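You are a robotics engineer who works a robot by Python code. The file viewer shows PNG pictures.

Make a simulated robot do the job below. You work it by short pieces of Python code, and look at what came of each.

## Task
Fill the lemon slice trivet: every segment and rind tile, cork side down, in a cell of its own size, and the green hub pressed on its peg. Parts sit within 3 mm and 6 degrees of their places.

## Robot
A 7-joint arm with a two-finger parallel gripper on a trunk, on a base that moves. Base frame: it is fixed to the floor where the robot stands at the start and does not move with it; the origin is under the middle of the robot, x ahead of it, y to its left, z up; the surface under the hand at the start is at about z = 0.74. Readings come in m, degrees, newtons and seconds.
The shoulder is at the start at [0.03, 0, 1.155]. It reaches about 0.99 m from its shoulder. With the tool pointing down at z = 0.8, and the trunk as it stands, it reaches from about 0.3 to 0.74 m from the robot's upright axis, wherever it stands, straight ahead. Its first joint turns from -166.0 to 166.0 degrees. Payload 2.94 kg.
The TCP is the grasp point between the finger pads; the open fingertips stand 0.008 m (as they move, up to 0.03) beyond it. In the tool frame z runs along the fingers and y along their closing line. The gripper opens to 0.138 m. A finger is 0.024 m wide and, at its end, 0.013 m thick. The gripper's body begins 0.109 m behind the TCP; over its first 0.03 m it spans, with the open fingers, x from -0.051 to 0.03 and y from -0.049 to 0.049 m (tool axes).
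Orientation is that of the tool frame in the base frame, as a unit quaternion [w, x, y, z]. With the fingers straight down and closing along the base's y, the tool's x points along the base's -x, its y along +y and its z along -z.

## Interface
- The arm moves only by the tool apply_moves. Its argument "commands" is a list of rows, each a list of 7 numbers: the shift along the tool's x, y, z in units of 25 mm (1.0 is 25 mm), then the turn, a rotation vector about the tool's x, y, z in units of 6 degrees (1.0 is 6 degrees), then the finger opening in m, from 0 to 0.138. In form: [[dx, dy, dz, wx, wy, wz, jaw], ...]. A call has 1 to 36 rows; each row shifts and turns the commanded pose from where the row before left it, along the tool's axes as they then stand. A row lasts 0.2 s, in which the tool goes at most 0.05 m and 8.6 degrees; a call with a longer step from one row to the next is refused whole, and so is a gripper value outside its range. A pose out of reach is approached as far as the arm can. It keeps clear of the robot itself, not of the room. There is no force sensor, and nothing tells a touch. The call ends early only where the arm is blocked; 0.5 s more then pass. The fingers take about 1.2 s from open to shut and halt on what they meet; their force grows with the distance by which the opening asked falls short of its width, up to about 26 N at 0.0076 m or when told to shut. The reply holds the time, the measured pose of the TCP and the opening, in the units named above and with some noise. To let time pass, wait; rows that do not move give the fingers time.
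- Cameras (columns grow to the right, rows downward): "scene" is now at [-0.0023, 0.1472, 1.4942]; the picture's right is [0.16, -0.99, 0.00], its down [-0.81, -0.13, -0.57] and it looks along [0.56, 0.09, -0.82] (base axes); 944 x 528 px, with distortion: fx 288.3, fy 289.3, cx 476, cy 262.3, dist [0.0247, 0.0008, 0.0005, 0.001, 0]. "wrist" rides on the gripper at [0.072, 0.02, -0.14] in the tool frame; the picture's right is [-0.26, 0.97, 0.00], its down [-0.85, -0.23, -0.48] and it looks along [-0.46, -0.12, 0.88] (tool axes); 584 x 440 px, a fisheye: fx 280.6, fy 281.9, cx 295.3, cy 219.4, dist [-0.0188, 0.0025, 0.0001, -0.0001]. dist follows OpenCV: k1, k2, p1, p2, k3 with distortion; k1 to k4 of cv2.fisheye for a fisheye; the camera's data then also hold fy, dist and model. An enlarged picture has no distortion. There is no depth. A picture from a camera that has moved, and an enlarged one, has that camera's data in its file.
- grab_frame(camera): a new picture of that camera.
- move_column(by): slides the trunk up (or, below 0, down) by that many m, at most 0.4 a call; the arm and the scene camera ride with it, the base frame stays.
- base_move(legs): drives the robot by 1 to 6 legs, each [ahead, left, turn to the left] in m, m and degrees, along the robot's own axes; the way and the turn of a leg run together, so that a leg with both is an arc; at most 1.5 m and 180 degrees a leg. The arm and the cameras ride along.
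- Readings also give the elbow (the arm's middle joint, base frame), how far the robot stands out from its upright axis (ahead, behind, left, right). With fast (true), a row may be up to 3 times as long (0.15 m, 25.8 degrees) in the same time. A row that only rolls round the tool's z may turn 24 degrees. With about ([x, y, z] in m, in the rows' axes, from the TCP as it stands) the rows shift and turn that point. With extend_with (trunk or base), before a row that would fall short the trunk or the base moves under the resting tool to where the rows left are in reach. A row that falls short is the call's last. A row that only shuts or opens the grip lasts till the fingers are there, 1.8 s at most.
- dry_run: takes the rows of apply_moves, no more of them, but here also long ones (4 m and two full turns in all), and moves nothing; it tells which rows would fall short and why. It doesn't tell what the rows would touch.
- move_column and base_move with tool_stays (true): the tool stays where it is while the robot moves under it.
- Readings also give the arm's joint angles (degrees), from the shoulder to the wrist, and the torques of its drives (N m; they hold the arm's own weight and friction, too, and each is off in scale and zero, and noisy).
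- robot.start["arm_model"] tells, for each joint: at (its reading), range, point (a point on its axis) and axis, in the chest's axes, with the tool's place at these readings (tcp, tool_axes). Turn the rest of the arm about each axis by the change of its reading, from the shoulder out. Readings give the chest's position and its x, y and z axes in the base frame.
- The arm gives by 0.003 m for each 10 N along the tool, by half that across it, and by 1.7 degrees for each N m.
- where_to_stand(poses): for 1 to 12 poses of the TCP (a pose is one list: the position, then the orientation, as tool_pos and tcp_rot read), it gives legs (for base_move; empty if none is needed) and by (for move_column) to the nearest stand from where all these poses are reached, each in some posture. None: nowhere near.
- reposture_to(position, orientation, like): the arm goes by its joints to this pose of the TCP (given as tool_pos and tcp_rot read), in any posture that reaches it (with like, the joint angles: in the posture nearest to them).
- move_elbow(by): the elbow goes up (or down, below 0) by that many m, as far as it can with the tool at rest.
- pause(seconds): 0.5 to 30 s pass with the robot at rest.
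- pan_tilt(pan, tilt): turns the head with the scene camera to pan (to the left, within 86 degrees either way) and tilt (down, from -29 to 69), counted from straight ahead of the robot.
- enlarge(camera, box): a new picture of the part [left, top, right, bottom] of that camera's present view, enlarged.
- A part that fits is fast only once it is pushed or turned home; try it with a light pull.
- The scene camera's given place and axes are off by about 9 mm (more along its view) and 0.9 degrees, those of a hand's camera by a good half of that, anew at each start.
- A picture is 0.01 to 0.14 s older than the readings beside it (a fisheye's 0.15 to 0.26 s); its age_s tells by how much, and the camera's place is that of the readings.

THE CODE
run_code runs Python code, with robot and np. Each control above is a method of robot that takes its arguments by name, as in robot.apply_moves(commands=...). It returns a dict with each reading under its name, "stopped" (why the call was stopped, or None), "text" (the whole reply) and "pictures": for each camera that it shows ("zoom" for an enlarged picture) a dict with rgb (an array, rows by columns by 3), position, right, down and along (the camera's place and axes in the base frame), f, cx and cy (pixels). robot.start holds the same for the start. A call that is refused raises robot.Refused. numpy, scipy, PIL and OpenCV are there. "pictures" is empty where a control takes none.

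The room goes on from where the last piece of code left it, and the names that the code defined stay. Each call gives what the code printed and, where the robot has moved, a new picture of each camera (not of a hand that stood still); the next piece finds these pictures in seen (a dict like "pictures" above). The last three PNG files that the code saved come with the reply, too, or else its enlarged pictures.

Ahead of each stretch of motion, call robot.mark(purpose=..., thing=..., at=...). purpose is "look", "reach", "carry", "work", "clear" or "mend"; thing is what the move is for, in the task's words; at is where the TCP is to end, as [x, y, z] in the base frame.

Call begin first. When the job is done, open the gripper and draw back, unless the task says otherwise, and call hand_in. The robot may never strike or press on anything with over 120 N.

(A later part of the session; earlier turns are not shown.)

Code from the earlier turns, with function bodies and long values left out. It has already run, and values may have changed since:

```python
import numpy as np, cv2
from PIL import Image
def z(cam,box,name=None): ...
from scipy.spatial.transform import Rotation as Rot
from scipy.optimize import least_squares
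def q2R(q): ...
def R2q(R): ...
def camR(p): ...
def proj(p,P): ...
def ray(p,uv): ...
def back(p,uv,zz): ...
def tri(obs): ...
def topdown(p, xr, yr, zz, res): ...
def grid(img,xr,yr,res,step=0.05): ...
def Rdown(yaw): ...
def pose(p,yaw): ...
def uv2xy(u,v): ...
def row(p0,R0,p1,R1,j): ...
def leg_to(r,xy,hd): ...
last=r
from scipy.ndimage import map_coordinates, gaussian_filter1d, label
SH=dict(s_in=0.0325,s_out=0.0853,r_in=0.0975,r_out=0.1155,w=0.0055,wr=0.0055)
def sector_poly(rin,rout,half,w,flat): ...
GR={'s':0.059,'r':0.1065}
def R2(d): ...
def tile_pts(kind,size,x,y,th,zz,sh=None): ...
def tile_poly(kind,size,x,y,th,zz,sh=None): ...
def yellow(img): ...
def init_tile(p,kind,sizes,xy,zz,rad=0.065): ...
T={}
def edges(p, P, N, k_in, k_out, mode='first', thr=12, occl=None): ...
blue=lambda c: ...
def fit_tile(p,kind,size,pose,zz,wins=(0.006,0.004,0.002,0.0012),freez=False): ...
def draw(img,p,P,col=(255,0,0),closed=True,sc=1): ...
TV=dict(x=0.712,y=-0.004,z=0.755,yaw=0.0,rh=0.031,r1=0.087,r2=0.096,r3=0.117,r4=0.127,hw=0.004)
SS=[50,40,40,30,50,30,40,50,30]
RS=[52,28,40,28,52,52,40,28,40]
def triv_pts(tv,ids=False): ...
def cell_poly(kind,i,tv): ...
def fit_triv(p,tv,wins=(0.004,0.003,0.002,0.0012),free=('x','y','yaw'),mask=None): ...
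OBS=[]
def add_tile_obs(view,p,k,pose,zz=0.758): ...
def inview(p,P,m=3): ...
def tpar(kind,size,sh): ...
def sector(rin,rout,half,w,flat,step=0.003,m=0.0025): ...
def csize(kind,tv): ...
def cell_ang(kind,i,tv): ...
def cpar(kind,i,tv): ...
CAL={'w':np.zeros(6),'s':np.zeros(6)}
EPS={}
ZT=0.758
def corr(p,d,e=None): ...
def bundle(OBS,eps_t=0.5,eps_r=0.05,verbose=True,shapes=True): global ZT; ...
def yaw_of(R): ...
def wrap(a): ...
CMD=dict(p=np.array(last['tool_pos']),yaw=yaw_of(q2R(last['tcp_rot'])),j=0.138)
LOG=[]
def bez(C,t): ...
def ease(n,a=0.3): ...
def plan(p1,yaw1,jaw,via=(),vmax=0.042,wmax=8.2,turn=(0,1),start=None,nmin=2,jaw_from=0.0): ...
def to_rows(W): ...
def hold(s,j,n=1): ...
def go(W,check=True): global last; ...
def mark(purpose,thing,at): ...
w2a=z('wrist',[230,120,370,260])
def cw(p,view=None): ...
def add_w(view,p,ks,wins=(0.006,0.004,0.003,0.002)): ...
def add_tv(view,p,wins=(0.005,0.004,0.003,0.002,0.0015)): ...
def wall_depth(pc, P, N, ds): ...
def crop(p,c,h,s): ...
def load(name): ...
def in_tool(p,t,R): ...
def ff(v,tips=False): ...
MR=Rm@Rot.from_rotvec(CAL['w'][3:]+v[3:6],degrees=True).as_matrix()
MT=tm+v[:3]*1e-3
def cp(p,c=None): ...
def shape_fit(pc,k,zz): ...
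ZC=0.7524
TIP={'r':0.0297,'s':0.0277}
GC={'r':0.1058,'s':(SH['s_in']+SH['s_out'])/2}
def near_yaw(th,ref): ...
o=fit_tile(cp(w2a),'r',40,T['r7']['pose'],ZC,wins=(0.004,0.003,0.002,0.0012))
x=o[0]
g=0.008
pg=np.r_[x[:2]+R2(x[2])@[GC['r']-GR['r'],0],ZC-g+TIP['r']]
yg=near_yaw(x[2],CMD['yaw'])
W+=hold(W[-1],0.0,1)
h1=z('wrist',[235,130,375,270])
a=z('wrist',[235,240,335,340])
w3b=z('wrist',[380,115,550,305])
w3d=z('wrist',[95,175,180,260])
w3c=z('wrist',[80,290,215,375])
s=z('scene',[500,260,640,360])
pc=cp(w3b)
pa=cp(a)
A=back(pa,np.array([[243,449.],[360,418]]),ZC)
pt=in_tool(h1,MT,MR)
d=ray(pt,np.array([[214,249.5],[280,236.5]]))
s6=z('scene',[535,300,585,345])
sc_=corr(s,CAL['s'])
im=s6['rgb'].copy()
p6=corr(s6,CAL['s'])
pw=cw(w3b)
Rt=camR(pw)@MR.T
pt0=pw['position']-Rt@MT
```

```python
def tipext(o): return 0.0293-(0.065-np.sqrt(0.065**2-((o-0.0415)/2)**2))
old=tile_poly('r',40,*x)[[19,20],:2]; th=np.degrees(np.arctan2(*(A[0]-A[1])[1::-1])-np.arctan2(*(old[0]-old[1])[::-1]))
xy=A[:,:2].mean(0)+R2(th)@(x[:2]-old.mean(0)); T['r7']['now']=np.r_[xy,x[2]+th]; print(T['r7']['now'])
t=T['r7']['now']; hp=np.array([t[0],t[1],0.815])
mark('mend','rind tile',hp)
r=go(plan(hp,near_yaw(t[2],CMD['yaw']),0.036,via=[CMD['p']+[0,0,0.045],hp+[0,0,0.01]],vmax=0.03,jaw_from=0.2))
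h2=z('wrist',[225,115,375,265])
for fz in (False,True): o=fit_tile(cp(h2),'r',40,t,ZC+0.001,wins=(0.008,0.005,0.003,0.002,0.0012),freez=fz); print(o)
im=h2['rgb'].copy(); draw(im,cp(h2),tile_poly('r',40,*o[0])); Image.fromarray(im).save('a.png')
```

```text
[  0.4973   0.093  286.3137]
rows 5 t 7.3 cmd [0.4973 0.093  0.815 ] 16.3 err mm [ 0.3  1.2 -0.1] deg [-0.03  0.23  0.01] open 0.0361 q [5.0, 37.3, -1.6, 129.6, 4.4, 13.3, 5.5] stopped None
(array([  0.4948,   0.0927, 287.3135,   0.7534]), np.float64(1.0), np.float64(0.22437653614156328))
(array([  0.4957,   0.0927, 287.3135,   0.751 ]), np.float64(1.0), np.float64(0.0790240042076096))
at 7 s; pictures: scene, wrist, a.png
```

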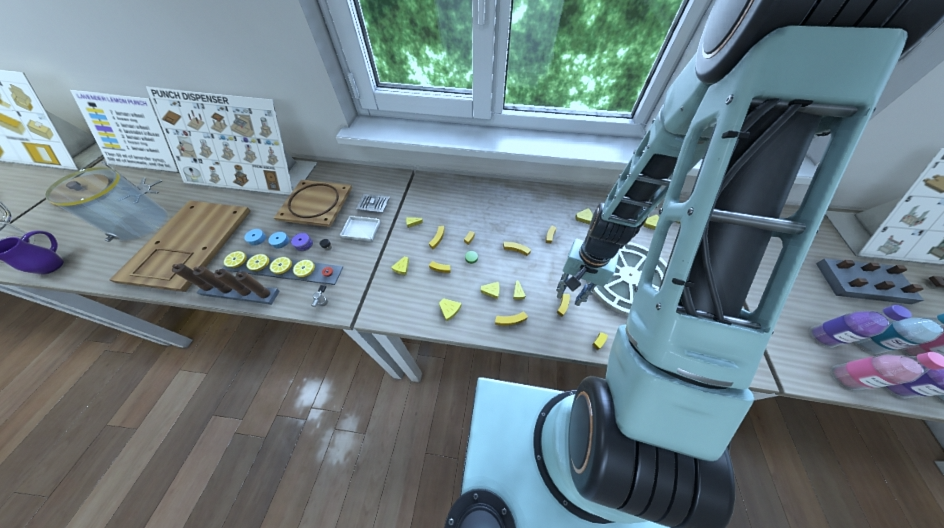

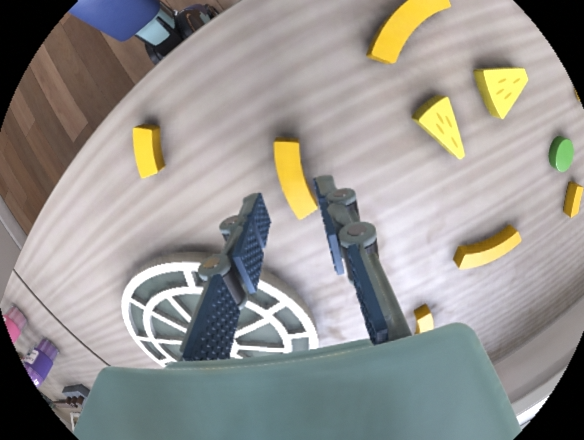

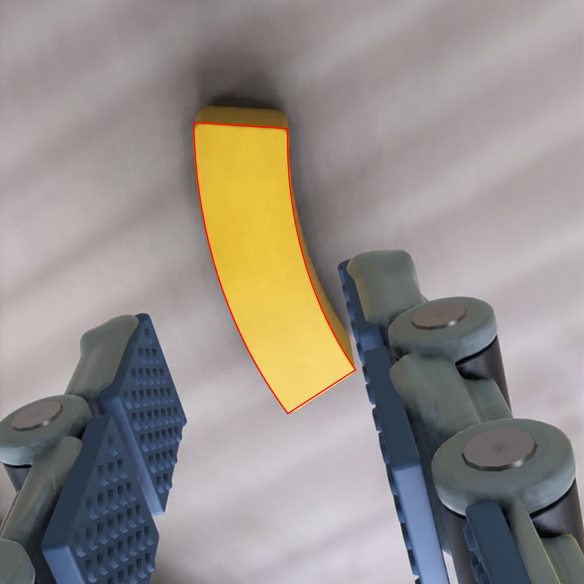

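```python
s7=z('scene',[535,270,605,325]); s7['cam']='scene'
w4b=z('wrist',[405,55,540,170]); w4c=z('wrist',[115,240,325,370]); w4d=z('wrist',[110,110,190,190]); w4e=z('wrist',[445,210,530,285]); w4f=z('wrist',[355,0,460,75])
add_w('w3',w3b,['r6','sD','sE']);add_w('w3',w3d,['r8']);add_tv('w3',w3c)
add_w('w4',w4b,['sD','sE']);add_w('w4',w4d,['r8']);add_w('w4',w4e,['r4']);add_tv('w4',w4c)
T['r7b']=dict(kind='r',size=40,pose=o[0][:3]+[0.003,0,0.4]); add_w('w4',h2,['r7b'])
sz=z('scene',[380,200,620,360]); sz['cam']='scene'
for p,ks in((s7,['r7b']),(sz,['sB','sC','sD','sE','r1','r2','r3','r4','r5','r6'])):
    for k in ks:
        pc=corr(p,CAL['s']); t=T[k]; oo=fit_tile(pc,t['kind'],t['size'],t['pose'],ZT,wins=(0.004,0.003,0.002))
        P,N=tile_pts(t['kind'],t['size'],*oo[0]); e,n,ok,sc=edges(pc,P,N,0.002,0.002); print(k,oo[1:])
        if oo[2]<0.6: OBS.append(dict(view='s4',p=p,obj=k,e=e,n=n,ok=ok,sc=sc))
bundle(OBS,eps_t=0.7,eps_r=0.12)
Image.fromarray(s7['rgb']).save('a.png')
```

```text
w3 r6 [-0.59  1.05  0.01] 1.00 0.19 px/mm 2.9
w3 sD [-0.56  0.96  0.1 ] 1.00 0.16 px/mm 2.4
w3 sE [-0.53  0.99  0.04] 1.00 0.07 px/mm 2.3
w3 r8 [-0.46  0.6   0.61] 1.00 0.26 px/mm 6.7
w3 triv {'x': -0.58, 'y': 1.02, 'z': 0.17, 'yaw': 0.04} 0.29 0.043
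w4 sD [-2.77  0.22 -0.04] 1.00 0.15 px/mm 3.3
w4 sE [-2.77  0.2   0.4 ] 1.00 0.26 px/mm 2.9
w4 r8 [-2.54 -0.    0.18] 1.00 0.22 px/mm 6.3
w4 r4 [-3.19 -0.24 -0.03] 1.00 0.12 px/mm 3.3
w4 triv {'x': -2.19, 'y': 0.18, 'z': -1.18, 'yaw': 0.1} 0.52 0.138
w4 r7b [-2.29 -0.97  0.1 ] 1.00 0.21 px/mm 4.6
r7b (np.float64(1.0), np.float64(0.18525466177804992))
sB (np.float64(1.0), np.float64(0.06666885736377713))
sC (np.float64(1.0), np.float64(0.0825656229402832))
sD (np.float64(1.0), np.float64(0.07570012189444886))
sE (np.float64(0.9285714285714286), np.float64(0.0817514089958844))
r1 (np.float64(1.0), np.float64(0.21164822317727072))
r2 (np.float64(1.0), np.float64(0.1266786339656251))
r3 (np.float64(1.0), np.float64(0.12366278142248818))
r4 (np.float64(0.9857142857142858), np.float64(0.23800601513323774))
r5 (np.float64(0.9818181818181818), np.float64(0.19148890850830352))
r6 (np.float64(1.0), np.float64(0.20338438965752942))
cal w [ 2.31  0.26 -2.16  0.62 -0.   -0.12] [1.14 1.82 2.82 0.06 0.11 0.2 ]
cal s [-2.31  5.89  5.73 -0.66 -0.04 -0.26] [1.57 2.09 2.96 0.08 0.14 0.19]
zt 0.7519 +-3.29
{'s_in': (0.0314, 1.15), 's_out': (0.0854, 1.15), 'r_in': (0.0962, 0.9), 'r_out': (0.1153, 0.91), 'w': (0.0052, 0.39), 'wr': (0.0051, 0.31), 'ds': (9.9709, 0.19), 'dr': (12.228, 0.11)}
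{'x': (0.7041, 1.7), 'y': (0.0001, 1.95), 'z': (0.7541, 3.29), 'yaw': (-2.5385, 0.22), 'rh': (0.0302, 0.12), 'r1': (0.0861, 0.24), 'r2': (0.0954, 0.27), 'r3': (0.1162, 0.32), 'r4': (0.1264, 0.35), 'hw': (0.0041, 0.02), 'roff': (-12.9975, 0.04), 'ds': (10.0062, 0.05), 'dr': (11.9977, 0.03)}
s0 [ 0.43  0.1   0.02  0.03 -0.   -0.01]
s1 [ 0.1  -0.11  0.14 -0.03  0.02  0.03]
s4 [-0.44 -0.19 -0.24 -0.02 -0.01 -0.01]
w0 [-0.73  0.14 -0.38 -0.01  0.07 -0.09]
w1 [ 0.34  0.04  0.42 -0.07  0.05  0.2 ]
w2 [-0.87  0.67 -0.18  0.01  0.11 -0.06]
w3 [ 0.15 -0.53  0.2  -0.    0.04 -0.01]
w4 [ 1.02 -0.12  0.02  0.02 -0.2  -0.04]
w0/r6:0.10 w0/sD:0.06 w0/sE:0.07 w0/sC:0.13 w0/sB:0.14 w0/r3:0.18 w1/r6:0.12 w1/r7:0.10 w1/sD:0.05 w1/sE:0.06 w1/r4:0.14 w1/r5:0.18 w1/sF:0.07 w1/sG:0.04 w1/sC:0.03 w1/sB:0.10 w1/r3:0.08 w1/r8:0.09 s0/sA:0.07 s0/sB:0.05 s0/sC:0.05 s0/sD:0.10 s0/sE:0.05 s0/sF:0.07 s0/sG:0.11 s0/r1:0.14 s0/r2:0.23 s0/r3:0.14 s0/r4:0.23 s0/r5:0.25 s0/r6:0.20 s0/r7:0.10 s0/r8:0.14 s1/sH:0.06 s1/sI:0.08 s1/r9:0.21 w0/triv:0.02 w1/triv:0.03 s1/triv:0.06 w2/r7:0.11 w2/r6:0.10 w2/sD:0.04 w2/sE:0.02 w2/r8:0.07 w2/sC:0.07 w2/r3:0.21 w2/r2:0.08 w2/triv:0.03 w3/r6:0.10 w3/sD:0.04 w3/sE:0.06 w3/r8:0.06 w3/triv:0.04 w4/sD:0.04 w4/sE:0.04 w4/r8:0.04 w4/r4:0.11 w4/triv:0.04 w4/r7b:0.16 s4/r7b:0.18 s4/sB:0.05 s4/sC:0.06 s4/sD:0.07 s4/sE:0.09 s4/r1:0.13 s4/r2:0.17 s4/r3:0.16 s4/r4:0.12 s4/r5:0.15 s4/r6:0.09
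at 7 s; pictures: a.png
```

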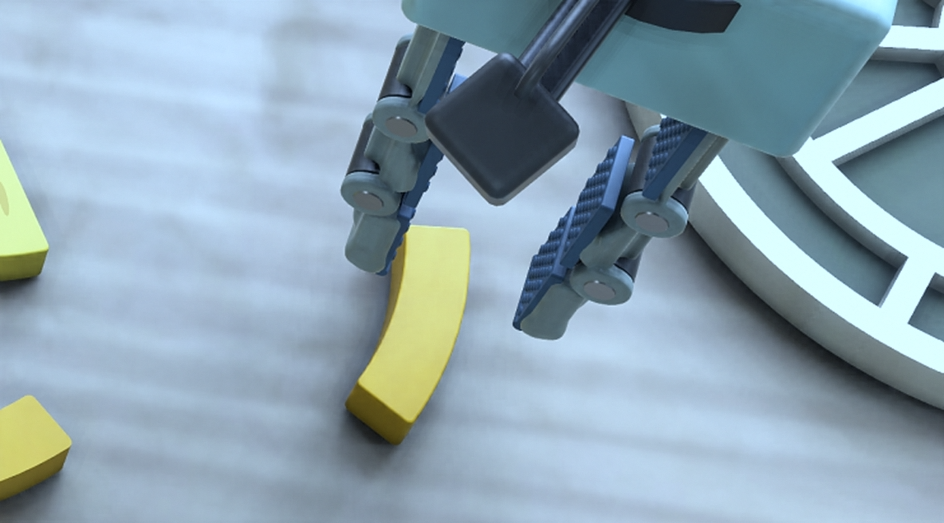

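```python
ps=corr(s7,CAL['s'],EPS['s4']); pw=cw(h2,'w4')
Image.fromarray(np.vstack([np.hstack([crop(s7,(515,322),25,10),crop(s7,(385,268),25,10)]),np.hstack([crop(h2,(145,325),25,10),crop(h2,(345,268),25,10)])])).save('a.png')
for us,uw in (((513,327),(148,315)),((388,275),(339,264))):
    X,rs=tri([(ps,np.array(us,float)),(pw,np.array(uw,float))]); print(X,rs,'above tile',X[2]-ZT,'below cam',pw['position'][2]-X[2])
print('cam above tile',pw['position'][2]-ZT, 'model cam-tip',-MT[2]+tipext(0.036))
for v,p,c in (('w2',w2a,LOG[0][0] if False else dict(p=np.array([0.4274,0.0801,0.83]),yaw=31.9)),('w3',w3b,LOG[-2][0]),('w4',h2,LOG[-1][0])):
    a_=cp(p,c); b_=cw(p,v); print(v,(a_['position']-b_['position']).round(4),Rot.from_matrix(camR(a_)@camR(b_).T).as_rotvec(degrees=True).round(2),'ZC',ZT+a_['position'][2]-b_['position'][2])
```

```text
[0.4974 0.0711 0.7765] [array([ 0.8, -0.1]), array([ 0.8, -0.8])] above tile 0.024558144265718007 below cam 0.18064908559042203
[0.4847 0.1064 0.7814] [array([-1.2, -0.8]), array([-2.1,  0. ])] above tile 0.029503593069191925 below cam 0.17570363678694811
cam above tile 0.20520722985614004 model cam-tip 0.17314180086816194
w2 [-0.0033  0.0003  0.001 ] [-0.02 -0.25 -0.37] ZC 0.7529909999351995
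w3 [-0.0026  0.0007  0.0021] [ 0.03 -0.18 -0.33] ZC 0.7540089790196437
w4 [-0.0026  0.0007  0.0018] [ 0.05  0.08 -0.3 ] ZC 0.7536927701438598
at 7 s; pictures: a.png
```

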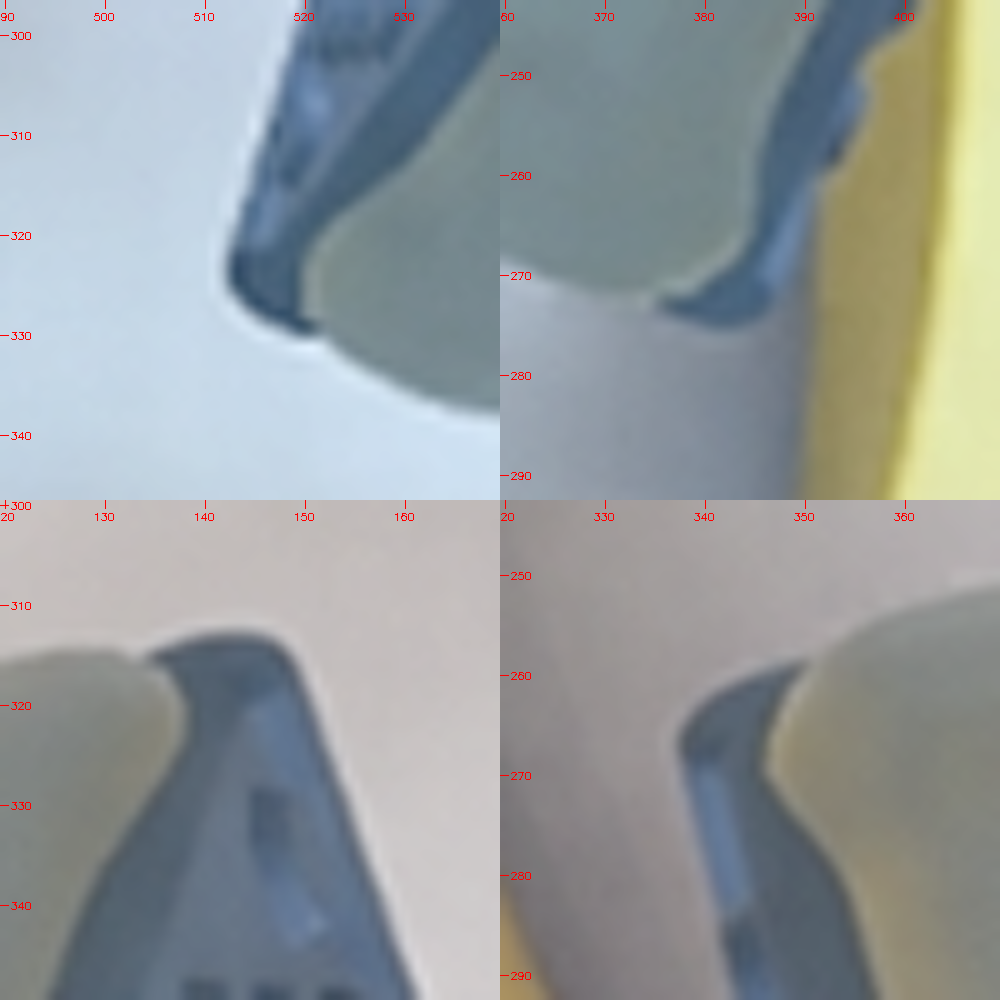

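```python
ZC=0.7537
SH.update(dr=12.,ds=10.,wr=0.0051,r_in=0.0963,r_out=0.1153); TV.update(dr=12.,ds=10.,roff=-13.0)
GC={'r':0.1054,'s':(SH['s_in']+SH['s_out'])/2}; TIP={'r':tipext(0.02),'s':tipext(0.054)}
o=fit_tile(cp(h2),'r',40,o[0][:3],ZC,wins=(0.004,0.003,0.002,0.0012)); x=o[0]; print(o)
g=0.011
pg=np.r_[x[:2]+R2(x[2])@[GC['r']-GR['r'],0],ZC-g+TIP['r']]; yg=near_yaw(x[2],CMD['yaw'])
mark('mend','rind tile',pg)
r=go(plan(pg,yg,0.036,via=[pg+[0,0,0.03]],vmax=0.018))
h3=z('wrist',[230,135,370,275]); s8=z('scene',[535,280,595,325])
o=fit_tile(cp(h3),'r',40,x[:3],ZC,wins=(0.004,0.003,0.002,0.0012)); print(o)
Image.fromarray(cv2.resize(h3['rgb'],None,fx=1.6,fy=1.6,interpolation=cv2.INTER_CUBIC)).save('a.png'); Image.fromarray(s8['rgb']).save('b.png')
```

```text
(array([  0.4949,   0.0925, 287.3548,   0.7537]), np.float64(1.0), np.float64(0.1891315931380376))
rows 4 t 8.6 cmd [0.4945 0.0935 0.7711] 17.4 err mm [-0.1  1.9 -0.3] deg [-0.03  0.23  0.14] open 0.0361 q [5.5, 44.8, -0.8, 127.9, 4.2, 7.6, 4.8] stopped None
(array([  0.4951,   0.0917, 287.2606,   0.7537]), np.float64(1.0), np.float64(0.18460612260350906))
at 9 s; pictures: scene, wrist, a.png, b.png
```

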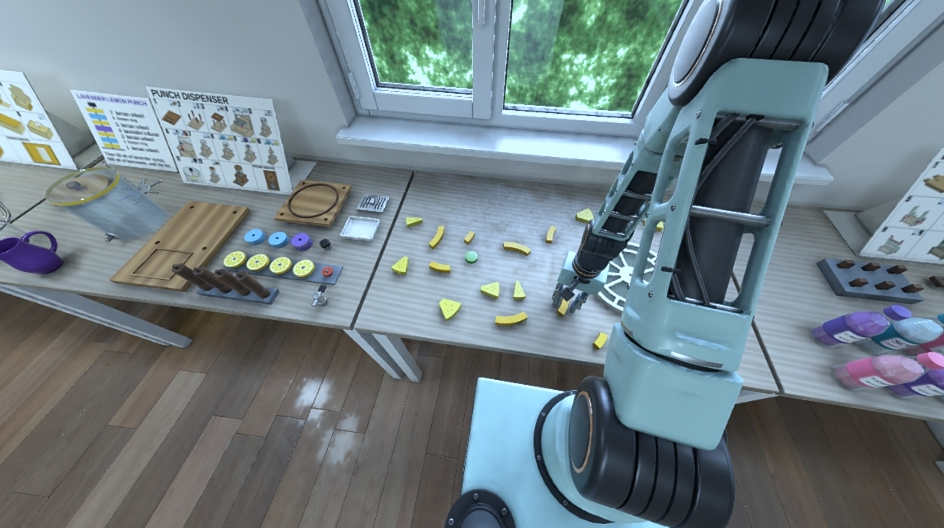

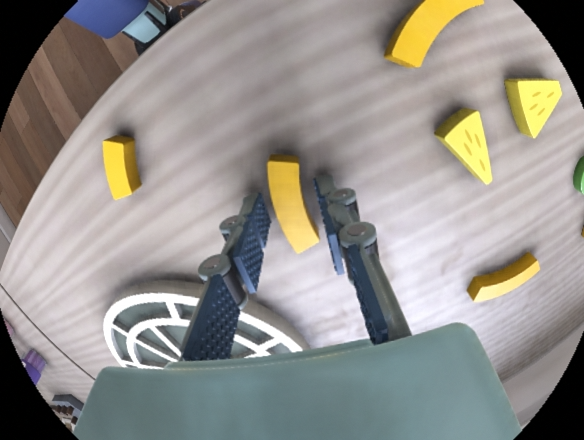

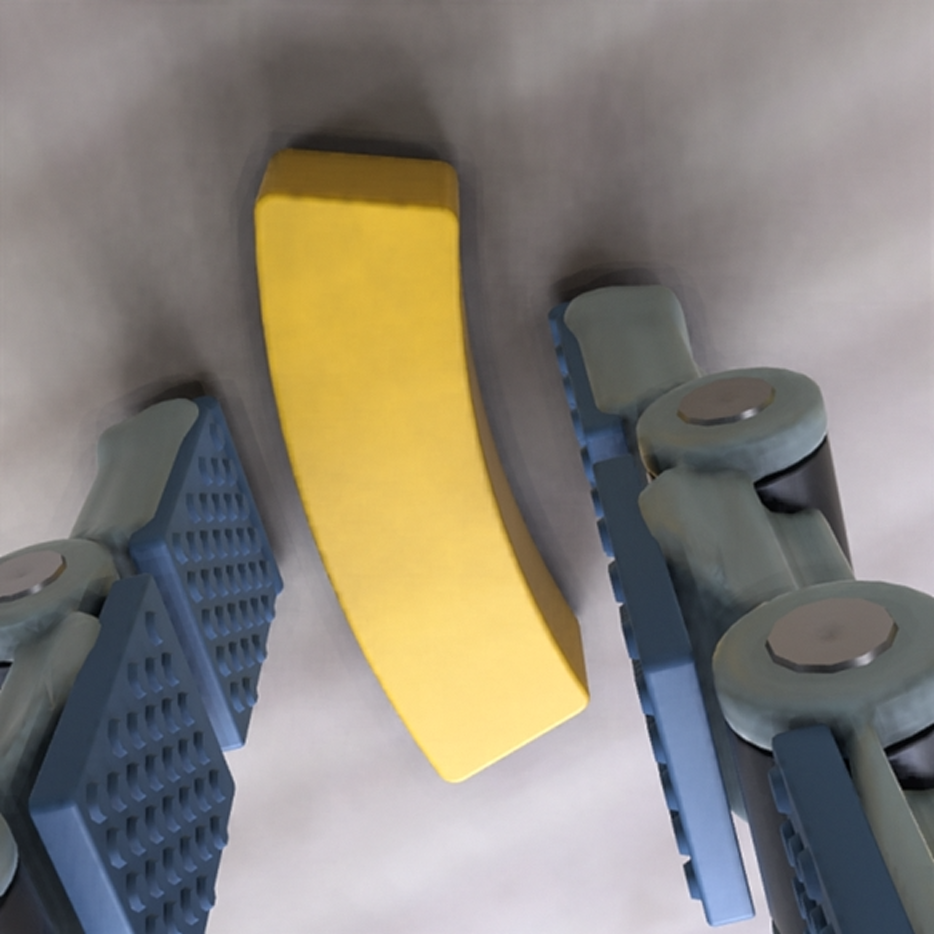

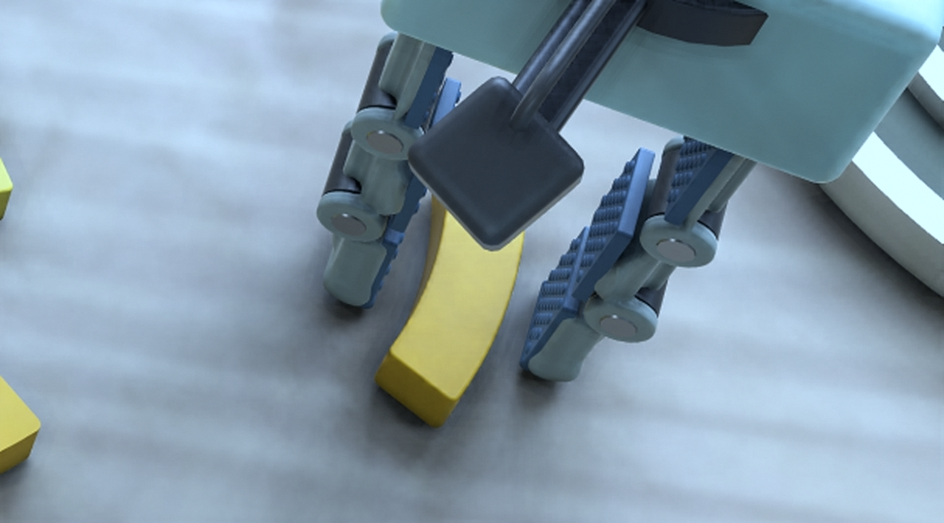

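```python
r=go(hold(CMD,0.0175,1))
h4=z('wrist',[230,135,370,275]); s9=z('scene',[535,280,595,325])
o=fit_tile(cp(h4),'r',40,x[:3],ZC,wins=(0.004,0.003,0.002,0.0012)); print(o)
Image.fromarray(cv2.resize(h4['rgb'],None,fx=1.6,fy=1.6,interpolation=cv2.INTER_CUBIC)).save('a.png'); Image.fromarray(s9['rgb']).save('b.png')
```

```text
rows 1 t 9.3 cmd [0.4945 0.0935 0.7711] 17.4 err mm [-0.2  2.  -0.4] deg [-0.03  0.23  0.14] open 0.0203 q [5.4, 44.8, -0.8, 128.0, 4.2, 7.5, 4.8] stopped None
(array([  0.4952,   0.092 , 287.0366,   0.7537]), np.float64(0.8181818181818182), np.float64(0.2836947192874735))
at 9 s; pictures: scene, wrist, a.png, b.png
```

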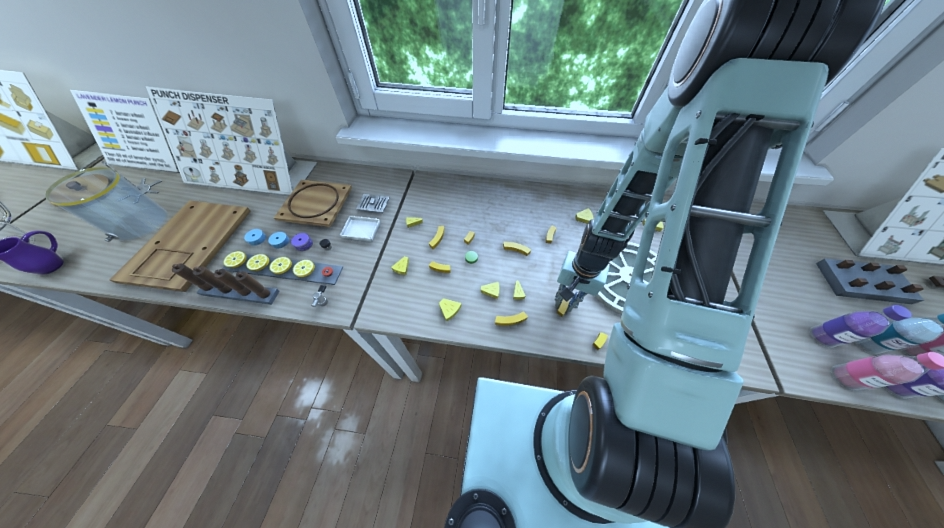

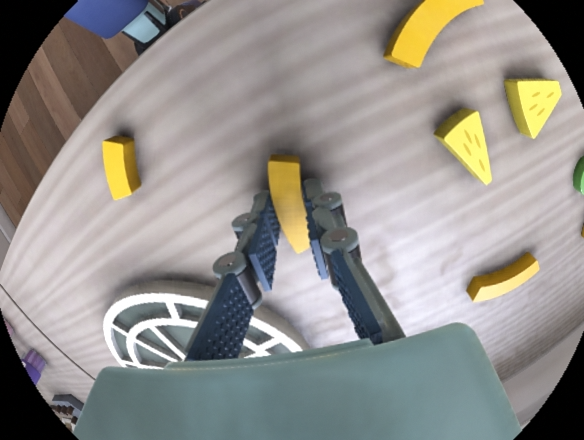

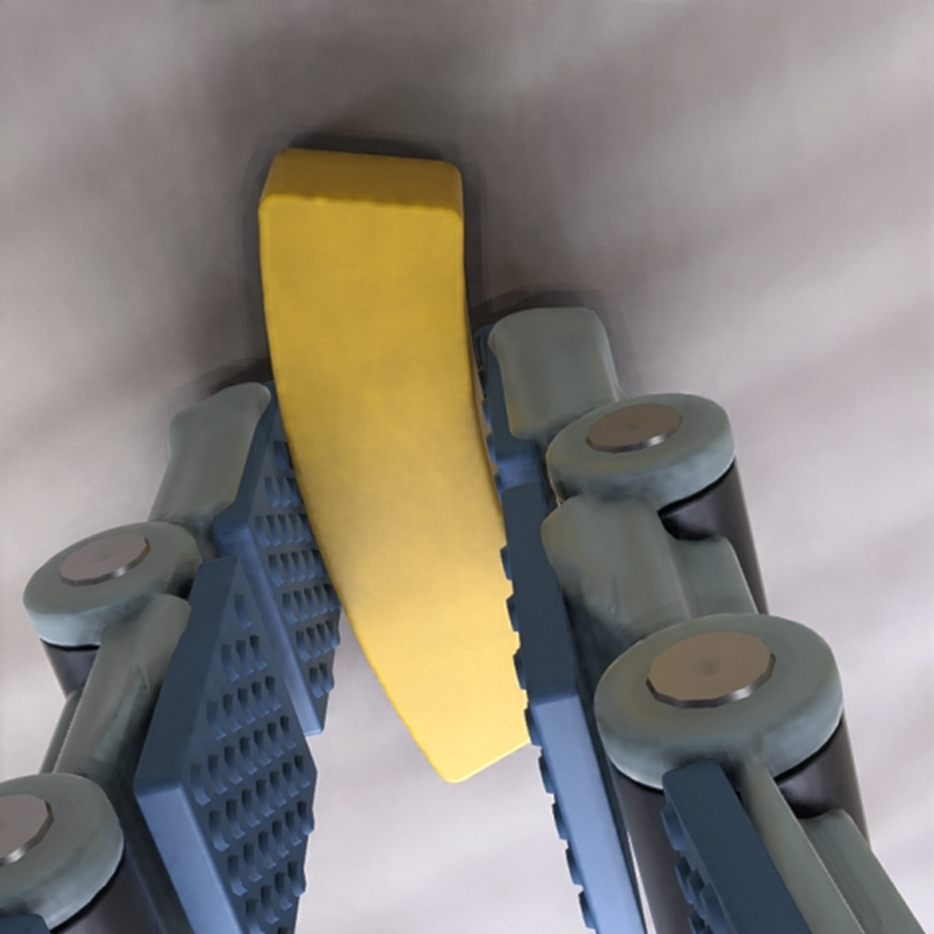

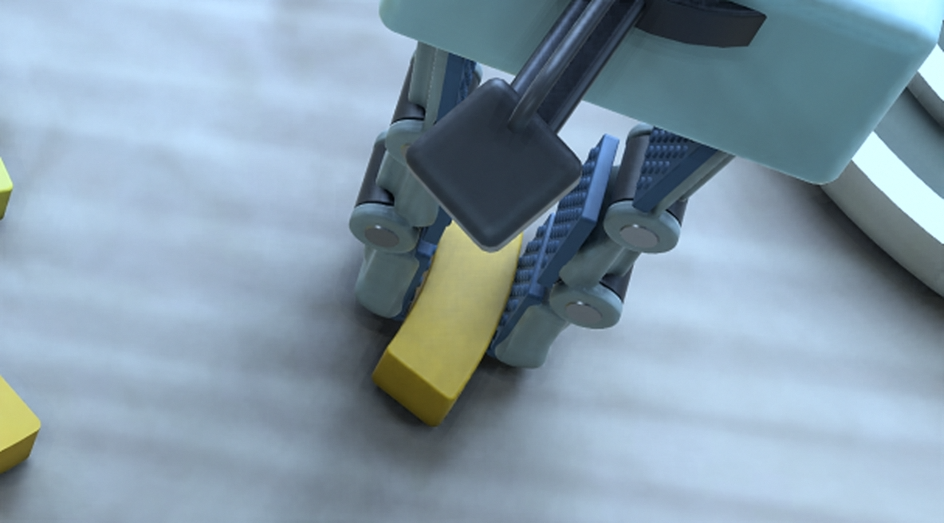

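```python
TC=dict(TV); TC.update(x=0.7010,y=-0.0014,z=ZC+0.0022,yaw=TV['yaw']-0.33)   # trivet in the frame of my commands
H=0.016; DEPTH=0.008
def cell_pose(kind,i,tv):
    a=cell_ang(kind,i,tv); return np.r_[np.array([tv['x'],tv['y']])+R2(a)@[GR[kind],0],a]
def in_hand(pose,zz):   # tile relative to the commanded tool pose
    return dict(xy=R2(-CMD['yaw'])@(pose[:2]-CMD['p'][:2]),th=pose[2]-CMD['yaw'],dz=zz-CMD['p'][2])
def hand_pose(h,c=None):
    c=c or CMD; return np.r_[c['p'][:2]+R2(c['yaw'])@h['xy'],c['yaw']+h['th']],c['p'][2]+h['dz']
def tool_for(h,pose,ztop,ref):
    yaw=ref+wrap(pose[2]-h['th']-ref); return np.r_[pose[:2]-R2(yaw)@h['xy'],ztop-h['dz']],yaw
HELD=in_hand(o[0][:3],ZC); HELD.update(k='r7',kind='r',size=40,g=0.011,cell=8); print(HELD)
p1,y1=tool_for(HELD,cell_pose('r',8,TC),TC['z']+H+0.006,CMD['yaw'])
mark('carry','rind tile',p1-[0,0,0.01])
r=go(plan(p1,y1,CMD['j'],via=[CMD['p']+[0,0,0.11],p1+[0,0,0.07]],turn=(0.1,0.9)))
Wd=z('wrist',[130,40,490,370]); Zm=z('wrist',[195,115,395,315])
Image.fromarray(np.hstack([Wd['rgb'],Zm['rgb']])).save('a.png')
```

```text
{'xy': array([ 0.0002, -0.0017]), 'th': np.float64(269.6817501384274), 'dz': np.float64(-0.017404894508921798), 'k': 'r7', 'kind': 'r', 'size': 40, 'g': 0.011, 'cell': 8}
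rows 12 t 12.2 cmd [ 0.7858 -0.063   0.7953] 54.4 err mm [0.7 0.4 0.5] deg [0.1  0.05 0.06] open 0.0203 q [37.8, 63.1, 9.1, 72.0, -11.2, 45.7, -47.8] stopped None
at 12 s; pictures: scene, wrist, a.png
```

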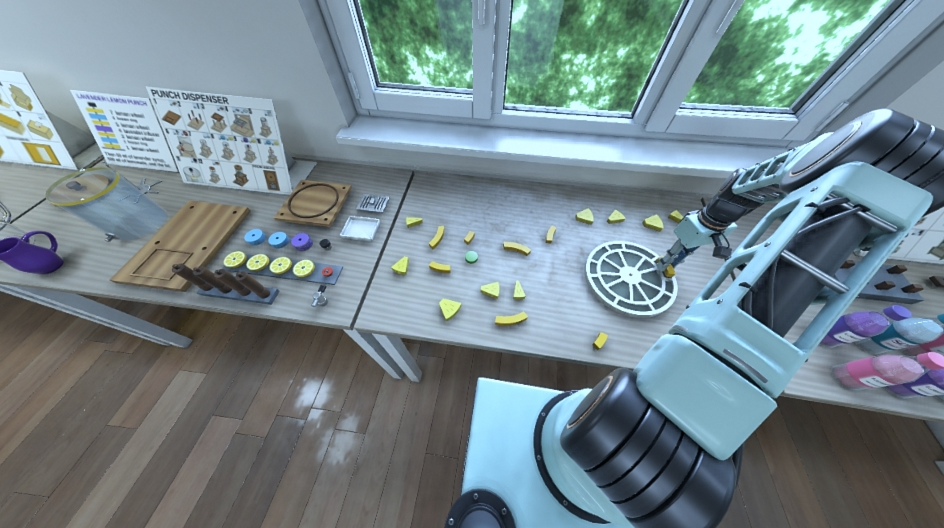

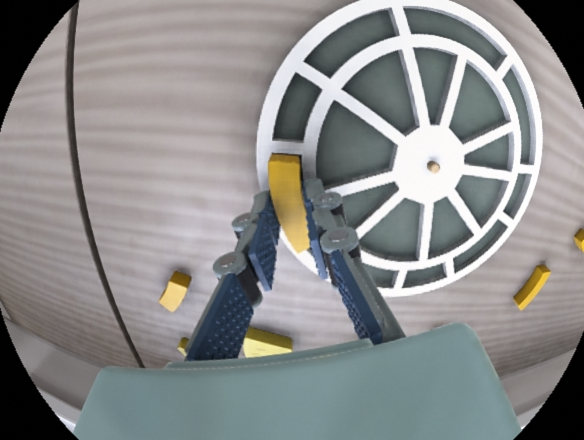

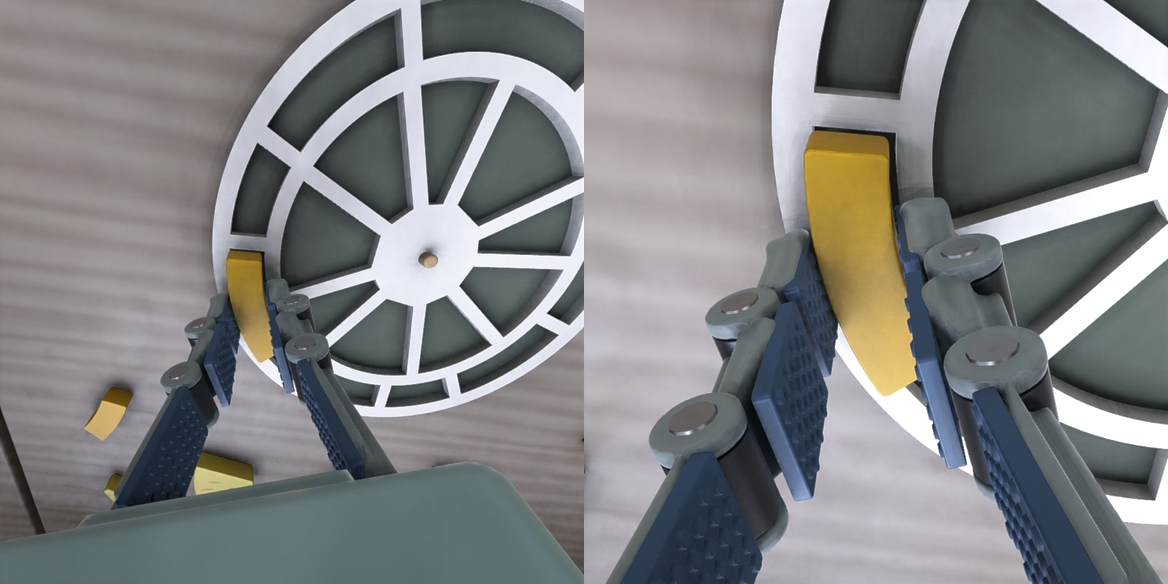

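```python
from scipy.spatial import ConvexHull
from matplotlib.path import Path as MPath
```

```text
Traceback (most recent call last):
  File "code32", line 3, in <module>
    from matplotlib.path import Path as MPath
ModuleNotFoundError: No module named 'matplotlib'
at 12 s; pictures: none, as the robot has not moved
```

```python
PLACED={}   # (kind,cell) -> tile name
def edges(p,P,N,k_in,k_out,mode='first',thr=12,occl=None,use=None):
    uv=proj(p,P); Tn=np.cross([0,0,1.],N)
    t=proj(p,P+Tn*1e-4)-uv; t/=np.linalg.norm(t,axis=1)[:,None]; n=np.c_[t[:,1],-t[:,0]]
    dn=(proj(p,P+N*1e-4)-uv); sc=(dn*n).sum(1); n*=np.sign(sc)[:,None]; sc=np.abs(sc)/1e-4
    H_,Wd_=p['rgb'].shape[:2]; out=np.zeros(len(P)); ok=np.zeros(len(P),bool); img=p['rgb'].astype(np.float32); fr=((P-p['position'])@p['along'])>0.02
    for i in range(len(P)):
        if not fr[i] or (use is not None and not use[i]): continue
        a=max(k_in*sc[i],2.5)+1.5; b=max(k_out*sc[i],2.5)+1.5
        if a+b>200: continue
        s=np.arange(-a,b,0.5); q=uv[i]+s[:,None]*n[i]
        if not np.isfinite(q).all() or q.min()<2 or q[:,0].max()>Wd_-3 or q[:,1].max()>H_-3: continue
        pr=sum(cv2.remap(img,(q[:,0]+o*t[i,0]).astype(np.float32)[None],(q[:,1]+o*t[i,1]).astype(np.float32)[None],cv2.INTER_LINEAR)[0] for o in(-1.5,0,1.5))/3
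        g=np.linalg.norm(gaussian_filter1d(pr,1.6,axis=0,order=1,mode='nearest'),axis=1)*2
        if mode=='white': g=-gaussian_filter1d(pr.min(1),1.6,order=1,mode='nearest')*2*1.7
        pk=[j for j in range(2,len(s)-2) if g[j]>=g[j-1] and g[j]>g[j+1] and g[j]>max(thr,0.4*g.max())]
        if not pk: continue
        j=pk[0]; ins=pr[max(j-6,0)]; ou=pr[min(j+6,len(s)-1)]
        if mode=='first' and not(min(ins[0],ins[1])-ins[2]>25): continue
        if mode=='white' and ins.min()<140: continue
        if mode=='green' and not(ins[1]-ins[0]>20): continue
        if occl is not None and occl(ou): continue
        den=g[j-1]-2*g[j]+g[j+1]; out[i]=s[j]+(0.25*(g[j-1]-g[j+1])/den if den<0 else 0); ok[i]=True
    return uv+out[:,None]*n,n,ok,sc
def box(x,y,z_): return np.array([[a,b,c] for a in x for b in y for c in z_])
def hand_solids(op,sides=(1,-1)):
    e=tipext(op); S_=[]
    for s in sides:
        S_.append(box((-.0135,.0135),(s*(op/2-0.0005),s*(op/2+0.014)),(e-0.034,e+0.001)))
        S_.append(box((-.015,.015),(s*(op/2-0.0005),s*(op/2+0.024)),(e-0.085,e-0.024)))
        S_.append(np.vstack([box((-.015,.015),(s*(op/2+0.002),s*(op/2+0.025)),(e-0.075,)),box((-.015,.015),(s*0.012,s*0.042),(-0.109,))]))
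    S_.append(box((-0.04,0.031),(-0.05,0.05),(-0.109,-0.118)))
    Rt=Rdown(CMD['yaw']); return [CMD['p']+b@Rt.T for b in S_]
def prism(kind,size,pose,ztop,pad=0.0008):
    sh={**SH,'s_in':SH['s_in']-pad,'r_in':SH['r_in']-pad,'s_out':SH['s_out']+pad,'r_out':SH['r_out']+pad,'w':SH['w']-pad,'wr':SH['wr']-pad}
    Q=tile_poly(kind,size,*pose,ztop,sh)
    parts=[Q] if kind=='s' else [Q[[i,i+1,38-i,39-i]] for i in range(19)]
    return [np.vstack([q,q-[0,0,min(H,ztop-TC['z']) if ztop-TC['z']>0.004 else H]]) for q in parts]
def occ_mask(pc,solids,ref=None):
    m=np.zeros(pc['rgb'].shape[:2],np.uint8); Rc=camR(pc)
    for S_ in solids:
        X=(S_-pc['position'])@Rc
        if (X[:,2]<0.005).any(): continue
        uv=np.clip(proj(pc,S_),-20000,20000); cv2.fillConvexPoly(m,cv2.convexHull(np.round(uv).astype(np.int32)),1)
    return cv2.dilate(m,np.ones((3,3),np.uint8))
def visible(pc,m,P):
    uv=np.round(np.clip(proj(pc,P),-1,5000)).astype(int); H_,W_=m.shape; i=(uv[:,0]>=0)&(uv[:,1]>=0)&(uv[:,0]<W_)&(uv[:,1]<H_)
    v=np.zeros(len(P),bool); v[i]=m[uv[i,1],uv[i,0]]==0; return v
def placed_solids(tv): return [s for (kd,i) in PLACED for s in prism(kd,(SS if kd=='s' else RS)[i],cell_pose(kd,i,tv),tv['z']+H-DEPTH,0.0012)]
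def meas_triv(pics,tv,extra,wins=(0.003,0.002,0.0015,0.001),centre=None,tilt=0.15,zprior=None):
    tv=dict(tv); pcs=[cp(p) for p in pics]; tl=np.zeros(2); c0=np.array([tv['x'],tv['y']]) if centre is None else centre
    def pts(tv,tl): P,N=triv_pts(tv); P[:,2]+=(P[:,:2]-c0)@np.radians(tl); return P,N
    for w in wins:
        P,N=pts(tv,tl); D=[]; sol=extra+placed_solids(tv)
        for pc in pcs:
            use=visible(pc,occ_mask(pc,sol),P); D.append(edges(pc,P,N,w,w,mode='white',occl=lambda c:min(c[0],c[1])-c[2]>30,use=use))
        up=lambda v:({**tv,'x':tv['x']+v[0]*1e-3,'y':tv['y']+v[1]*1e-3,'z':tv['z']+v[2]*1e-3,'yaw':tv['yaw']+v[3]},tl+v[4:6])
        def f(v):
            t2,l2=up(v); Q=pts(t2,l2)[0]
            return np.concatenate([(((proj(pc,Q[ok])-e[ok])*n[ok]).sum(1)/3.0) for pc,(e,n,ok,sc) in zip(pcs,D)]+[l2/tilt*0.3,v*0.01])
        s=least_squares(f,np.zeros(6),loss='cauchy',f_scale=0.3 if w<0.0025 else 1.0); tv,tl=up(s.x)
    return tv,tl,sum(d[2].sum() for d in D),np.median(np.abs(s.fun)),D
def meas_tile(p,kind,size,pose,zz,solids,wins=(0.003,0.002,0.0012,0.0012),freez=False):
    pc=cp(p); m=occ_mask(pc,solids); x=np.r_[pose,zz]
    for w in wins:
        P,N=tile_pts(kind,size,*x); e,n,ok,sc=edges(pc,P,N,w,w,use=visible(pc,m,P),thr=7)
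        if ok.sum()<8: return None
        up=lambda v:x+np.r_[v[0]*1e-3,v[1]*1e-3,v[2],v[3]*1e-3 if freez else 0]
        f=lambda v:np.r_[(((proj(pc,tile_pts(kind,size,*up(v))[0])-e)*n).sum(1)/sc*1000)[ok],v*0.01]
        s=least_squares(f,np.zeros(4),loss='soft_l1',f_scale=0.3); x=up(s.x)
    return x,ok.mean(),np.sqrt(np.mean(s.fun[:-4]**2)),e[ok]
def rel(pose,cell): return np.r_[R2(-cell[2])@(pose[:2]-cell[:2])*1000,wrap(pose[2]-cell[2])]
def measure_place(wide=None,zoom=None,wins=(0.003,0.002,0.0015,0.001)):
    global TC
    h=HELD; op=last['opening']; pose,zt=hand_pose(h); cell=cell_pose(h['kind'],h['cell'],TC)
    Wf=robot.grab_frame(camera='wrist')['pictures']['wrist']
    c=proj(cp(Wf),np.array([TC['x'],TC['y'],TC['z']])); c=(c*0.6+np.array([292,205])*0.4)
    bx=np.array([c[0]-150,c[1]-150,c[0]+150,c[1]+150]); bx[[0,2]]+=max(0,-bx[0])-max(0,bx[2]-584); bx[[1,3]]+=max(0,-bx[1])-max(0,bx[3]-440)
    wide=z('wrist',[int(v) for v in bx]); zoom=z('wrist',[212,125,372,285])
    o=meas_tile(zoom,h['kind'],h['size'],pose,zt,hand_solids(op,(1,))); oz=meas_tile(zoom,h['kind'],h['size'],o[0][:3],zt,hand_solids(op,(1,)),wins=(0.0012,0.0012),freez=True)
    print('tile moved in hand',rel(o[0],pose).round(2),'ok %.2f rms %.2f'%o[1:3],'free z %.1f rms %.2f'%((oz[0][3]-zt)*1000,oz[2]))
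    pose=o[0][:3]; h.update(in_hand(pose,zt))
    tv,tl,n,med,D=meas_triv([wide,zoom],TC,hand_solids(op)+prism(h['kind'],h['size'],pose,zt),centre=cell[:2],wins=wins)
    print('trivet shift',{k:round(float(tv[k]-TC[k])*(1 if k=='yaw' else 1000),2) for k in('x','y','z','yaw')},'tilt',tl.round(2),'n',n,'med %.3f'%med)
    TC=tv; cell=cell_pose(h['kind'],h['cell'],tv); e=rel(pose,cell); print('tile - cell (radial, tangential mm, deg)',e.round(2),'bottom above rim %.1f'%((zt-H-tv['z'])*1000))
    ims=[]
    for p,d in zip((wide,zoom),D):
        im=p['rgb'].copy(); pc=cp(p)
        for q in d[0][d[2]]: cv2.circle(im,(int(round(q[0])),int(round(q[1]))),1,(0,200,0),-1)
        draw(im,pc,cell_poly(h['kind'],h['cell'],tv),(0,90,255)); draw(im,pc,tile_poly(h['kind'],h['size'],*pose,zt)); ims.append(im)
    Image.fromarray(np.hstack(ims)).save('a.png')
    return e,wide,zoom
e,wide5,zoom5=measure_place()
```

```text
tile moved in hand [-0.04  0.09  0.  ] ok 0.62 rms 0.18 free z -0.1 rms 0.18
trivet shift {'x': 0.34, 'y': 1.75, 'z': -0.04, 'yaw': 0.08} tilt [-0.   -0.17] n 670 med 0.029
tile - cell (radial, tangential mm, deg) [ 0.71 -1.68 -0.08] bottom above rim 6.0
at 12 s; pictures: a.png
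```

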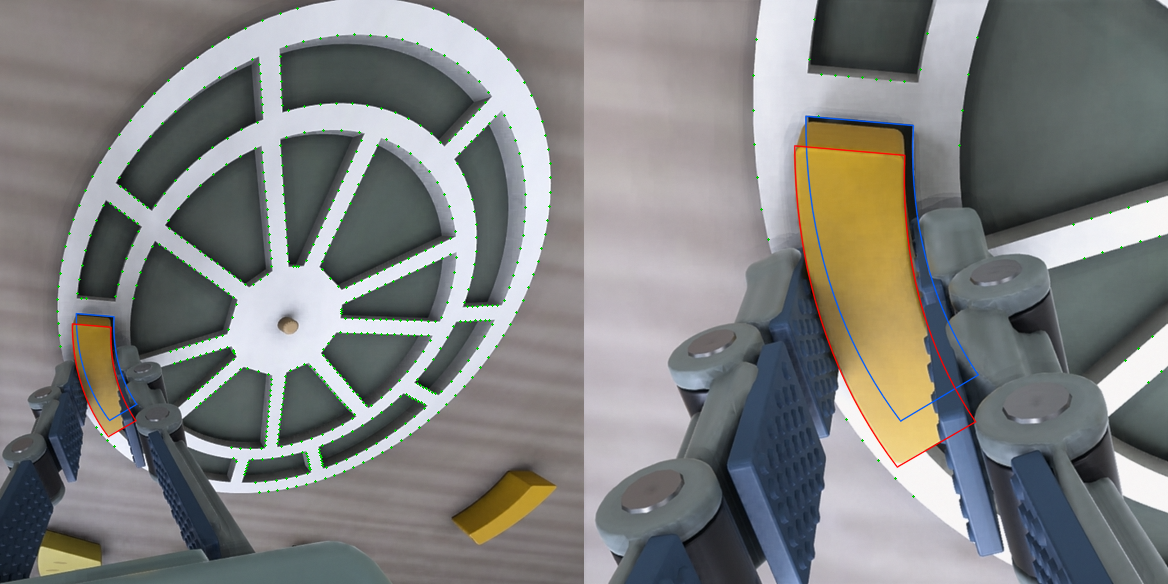

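```python
p1,y1=tool_for(HELD,cell_pose('r',8,TC),TC['z']+H+0.002,CMD['yaw'])
r=go([dict(p=p1,yaw=y1,j=CMD['j'])])
e,wide6,zoom6=measure_place()
```

```text
rows 1 t 12.8 cmd [ 0.7862 -0.0612  0.7913] 54.5 err mm [-0.5  0.7  1.7] deg [ 0.1  -0.2  -0.02] open 0.0203 q [37.5, 63.4, 9.0, 71.8, -11.2, 45.4, -47.5] stopped None
tile moved in hand [-0.01 -0.01  0.02] ok 0.62 rms 0.18 free z -0.2 rms 0.18
trivet shift {'x': -0.55, 'y': -0.31, 'z': -1.12, 'yaw': 0.09} tilt [-0.25 -0.1 ] n 674 med 0.028
tile - cell (radial, tangential mm, deg) [ 0.25  0.41 -0.06] bottom above rim 3.1
at 13 s; pictures: scene, wrist, a.png
```

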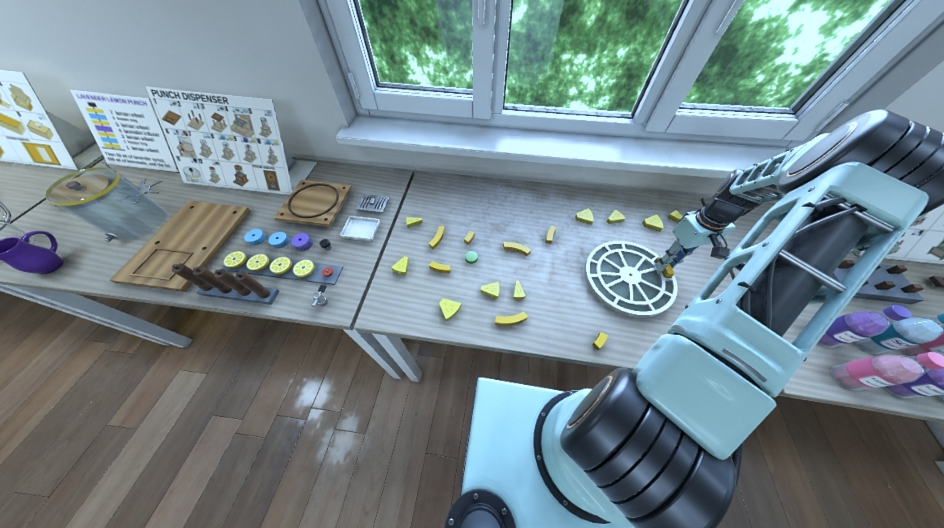

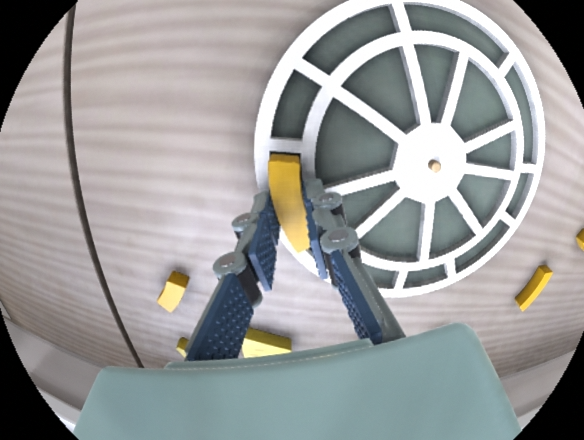

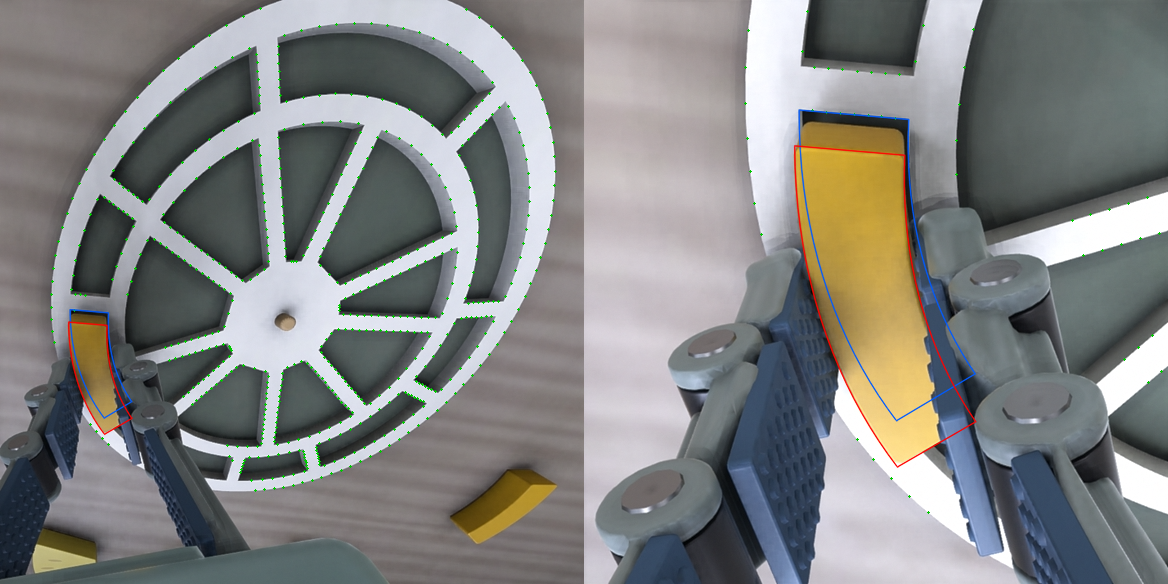

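```python
p1,y1=tool_for(HELD,cell_pose('r',8,TC),TC['z']+HELD['g']+0.001,CMD['yaw'])
mid=np.r_[p1[:2],(p1[2]+CMD['p'][2])/2]
r=go([dict(p=mid,yaw=y1,j=CMD['j']),dict(p=p1,yaw=y1,j=CMD['j'])])
e,wide7,zoom7=measure_place()
```

```text
rows 2 t 13.4 cmd [ 0.7858 -0.0614  0.7841] 54.6 err mm [0.7 0.6 4.8] deg [ 0.11 -0.2  -0.08] open 0.0203 q [37.6, 64.1, 9.0, 71.4, -11.2, 45.3, -47.6] stopped None
tile moved in hand [-0.01 -0.06 -0.02] ok 0.62 rms 0.18 free z -0.1 rms 0.18
trivet shift {'x': -0.62, 'y': -0.39, 'z': -3.57, 'yaw': 0.1} tilt [-0.25 -0.13] n 670 med 0.032
tile - cell (radial, tangential mm, deg) [ 0.26  0.43 -0.12] bottom above rim -0.4
at 13 s; pictures: scene, wrist, a.png
```

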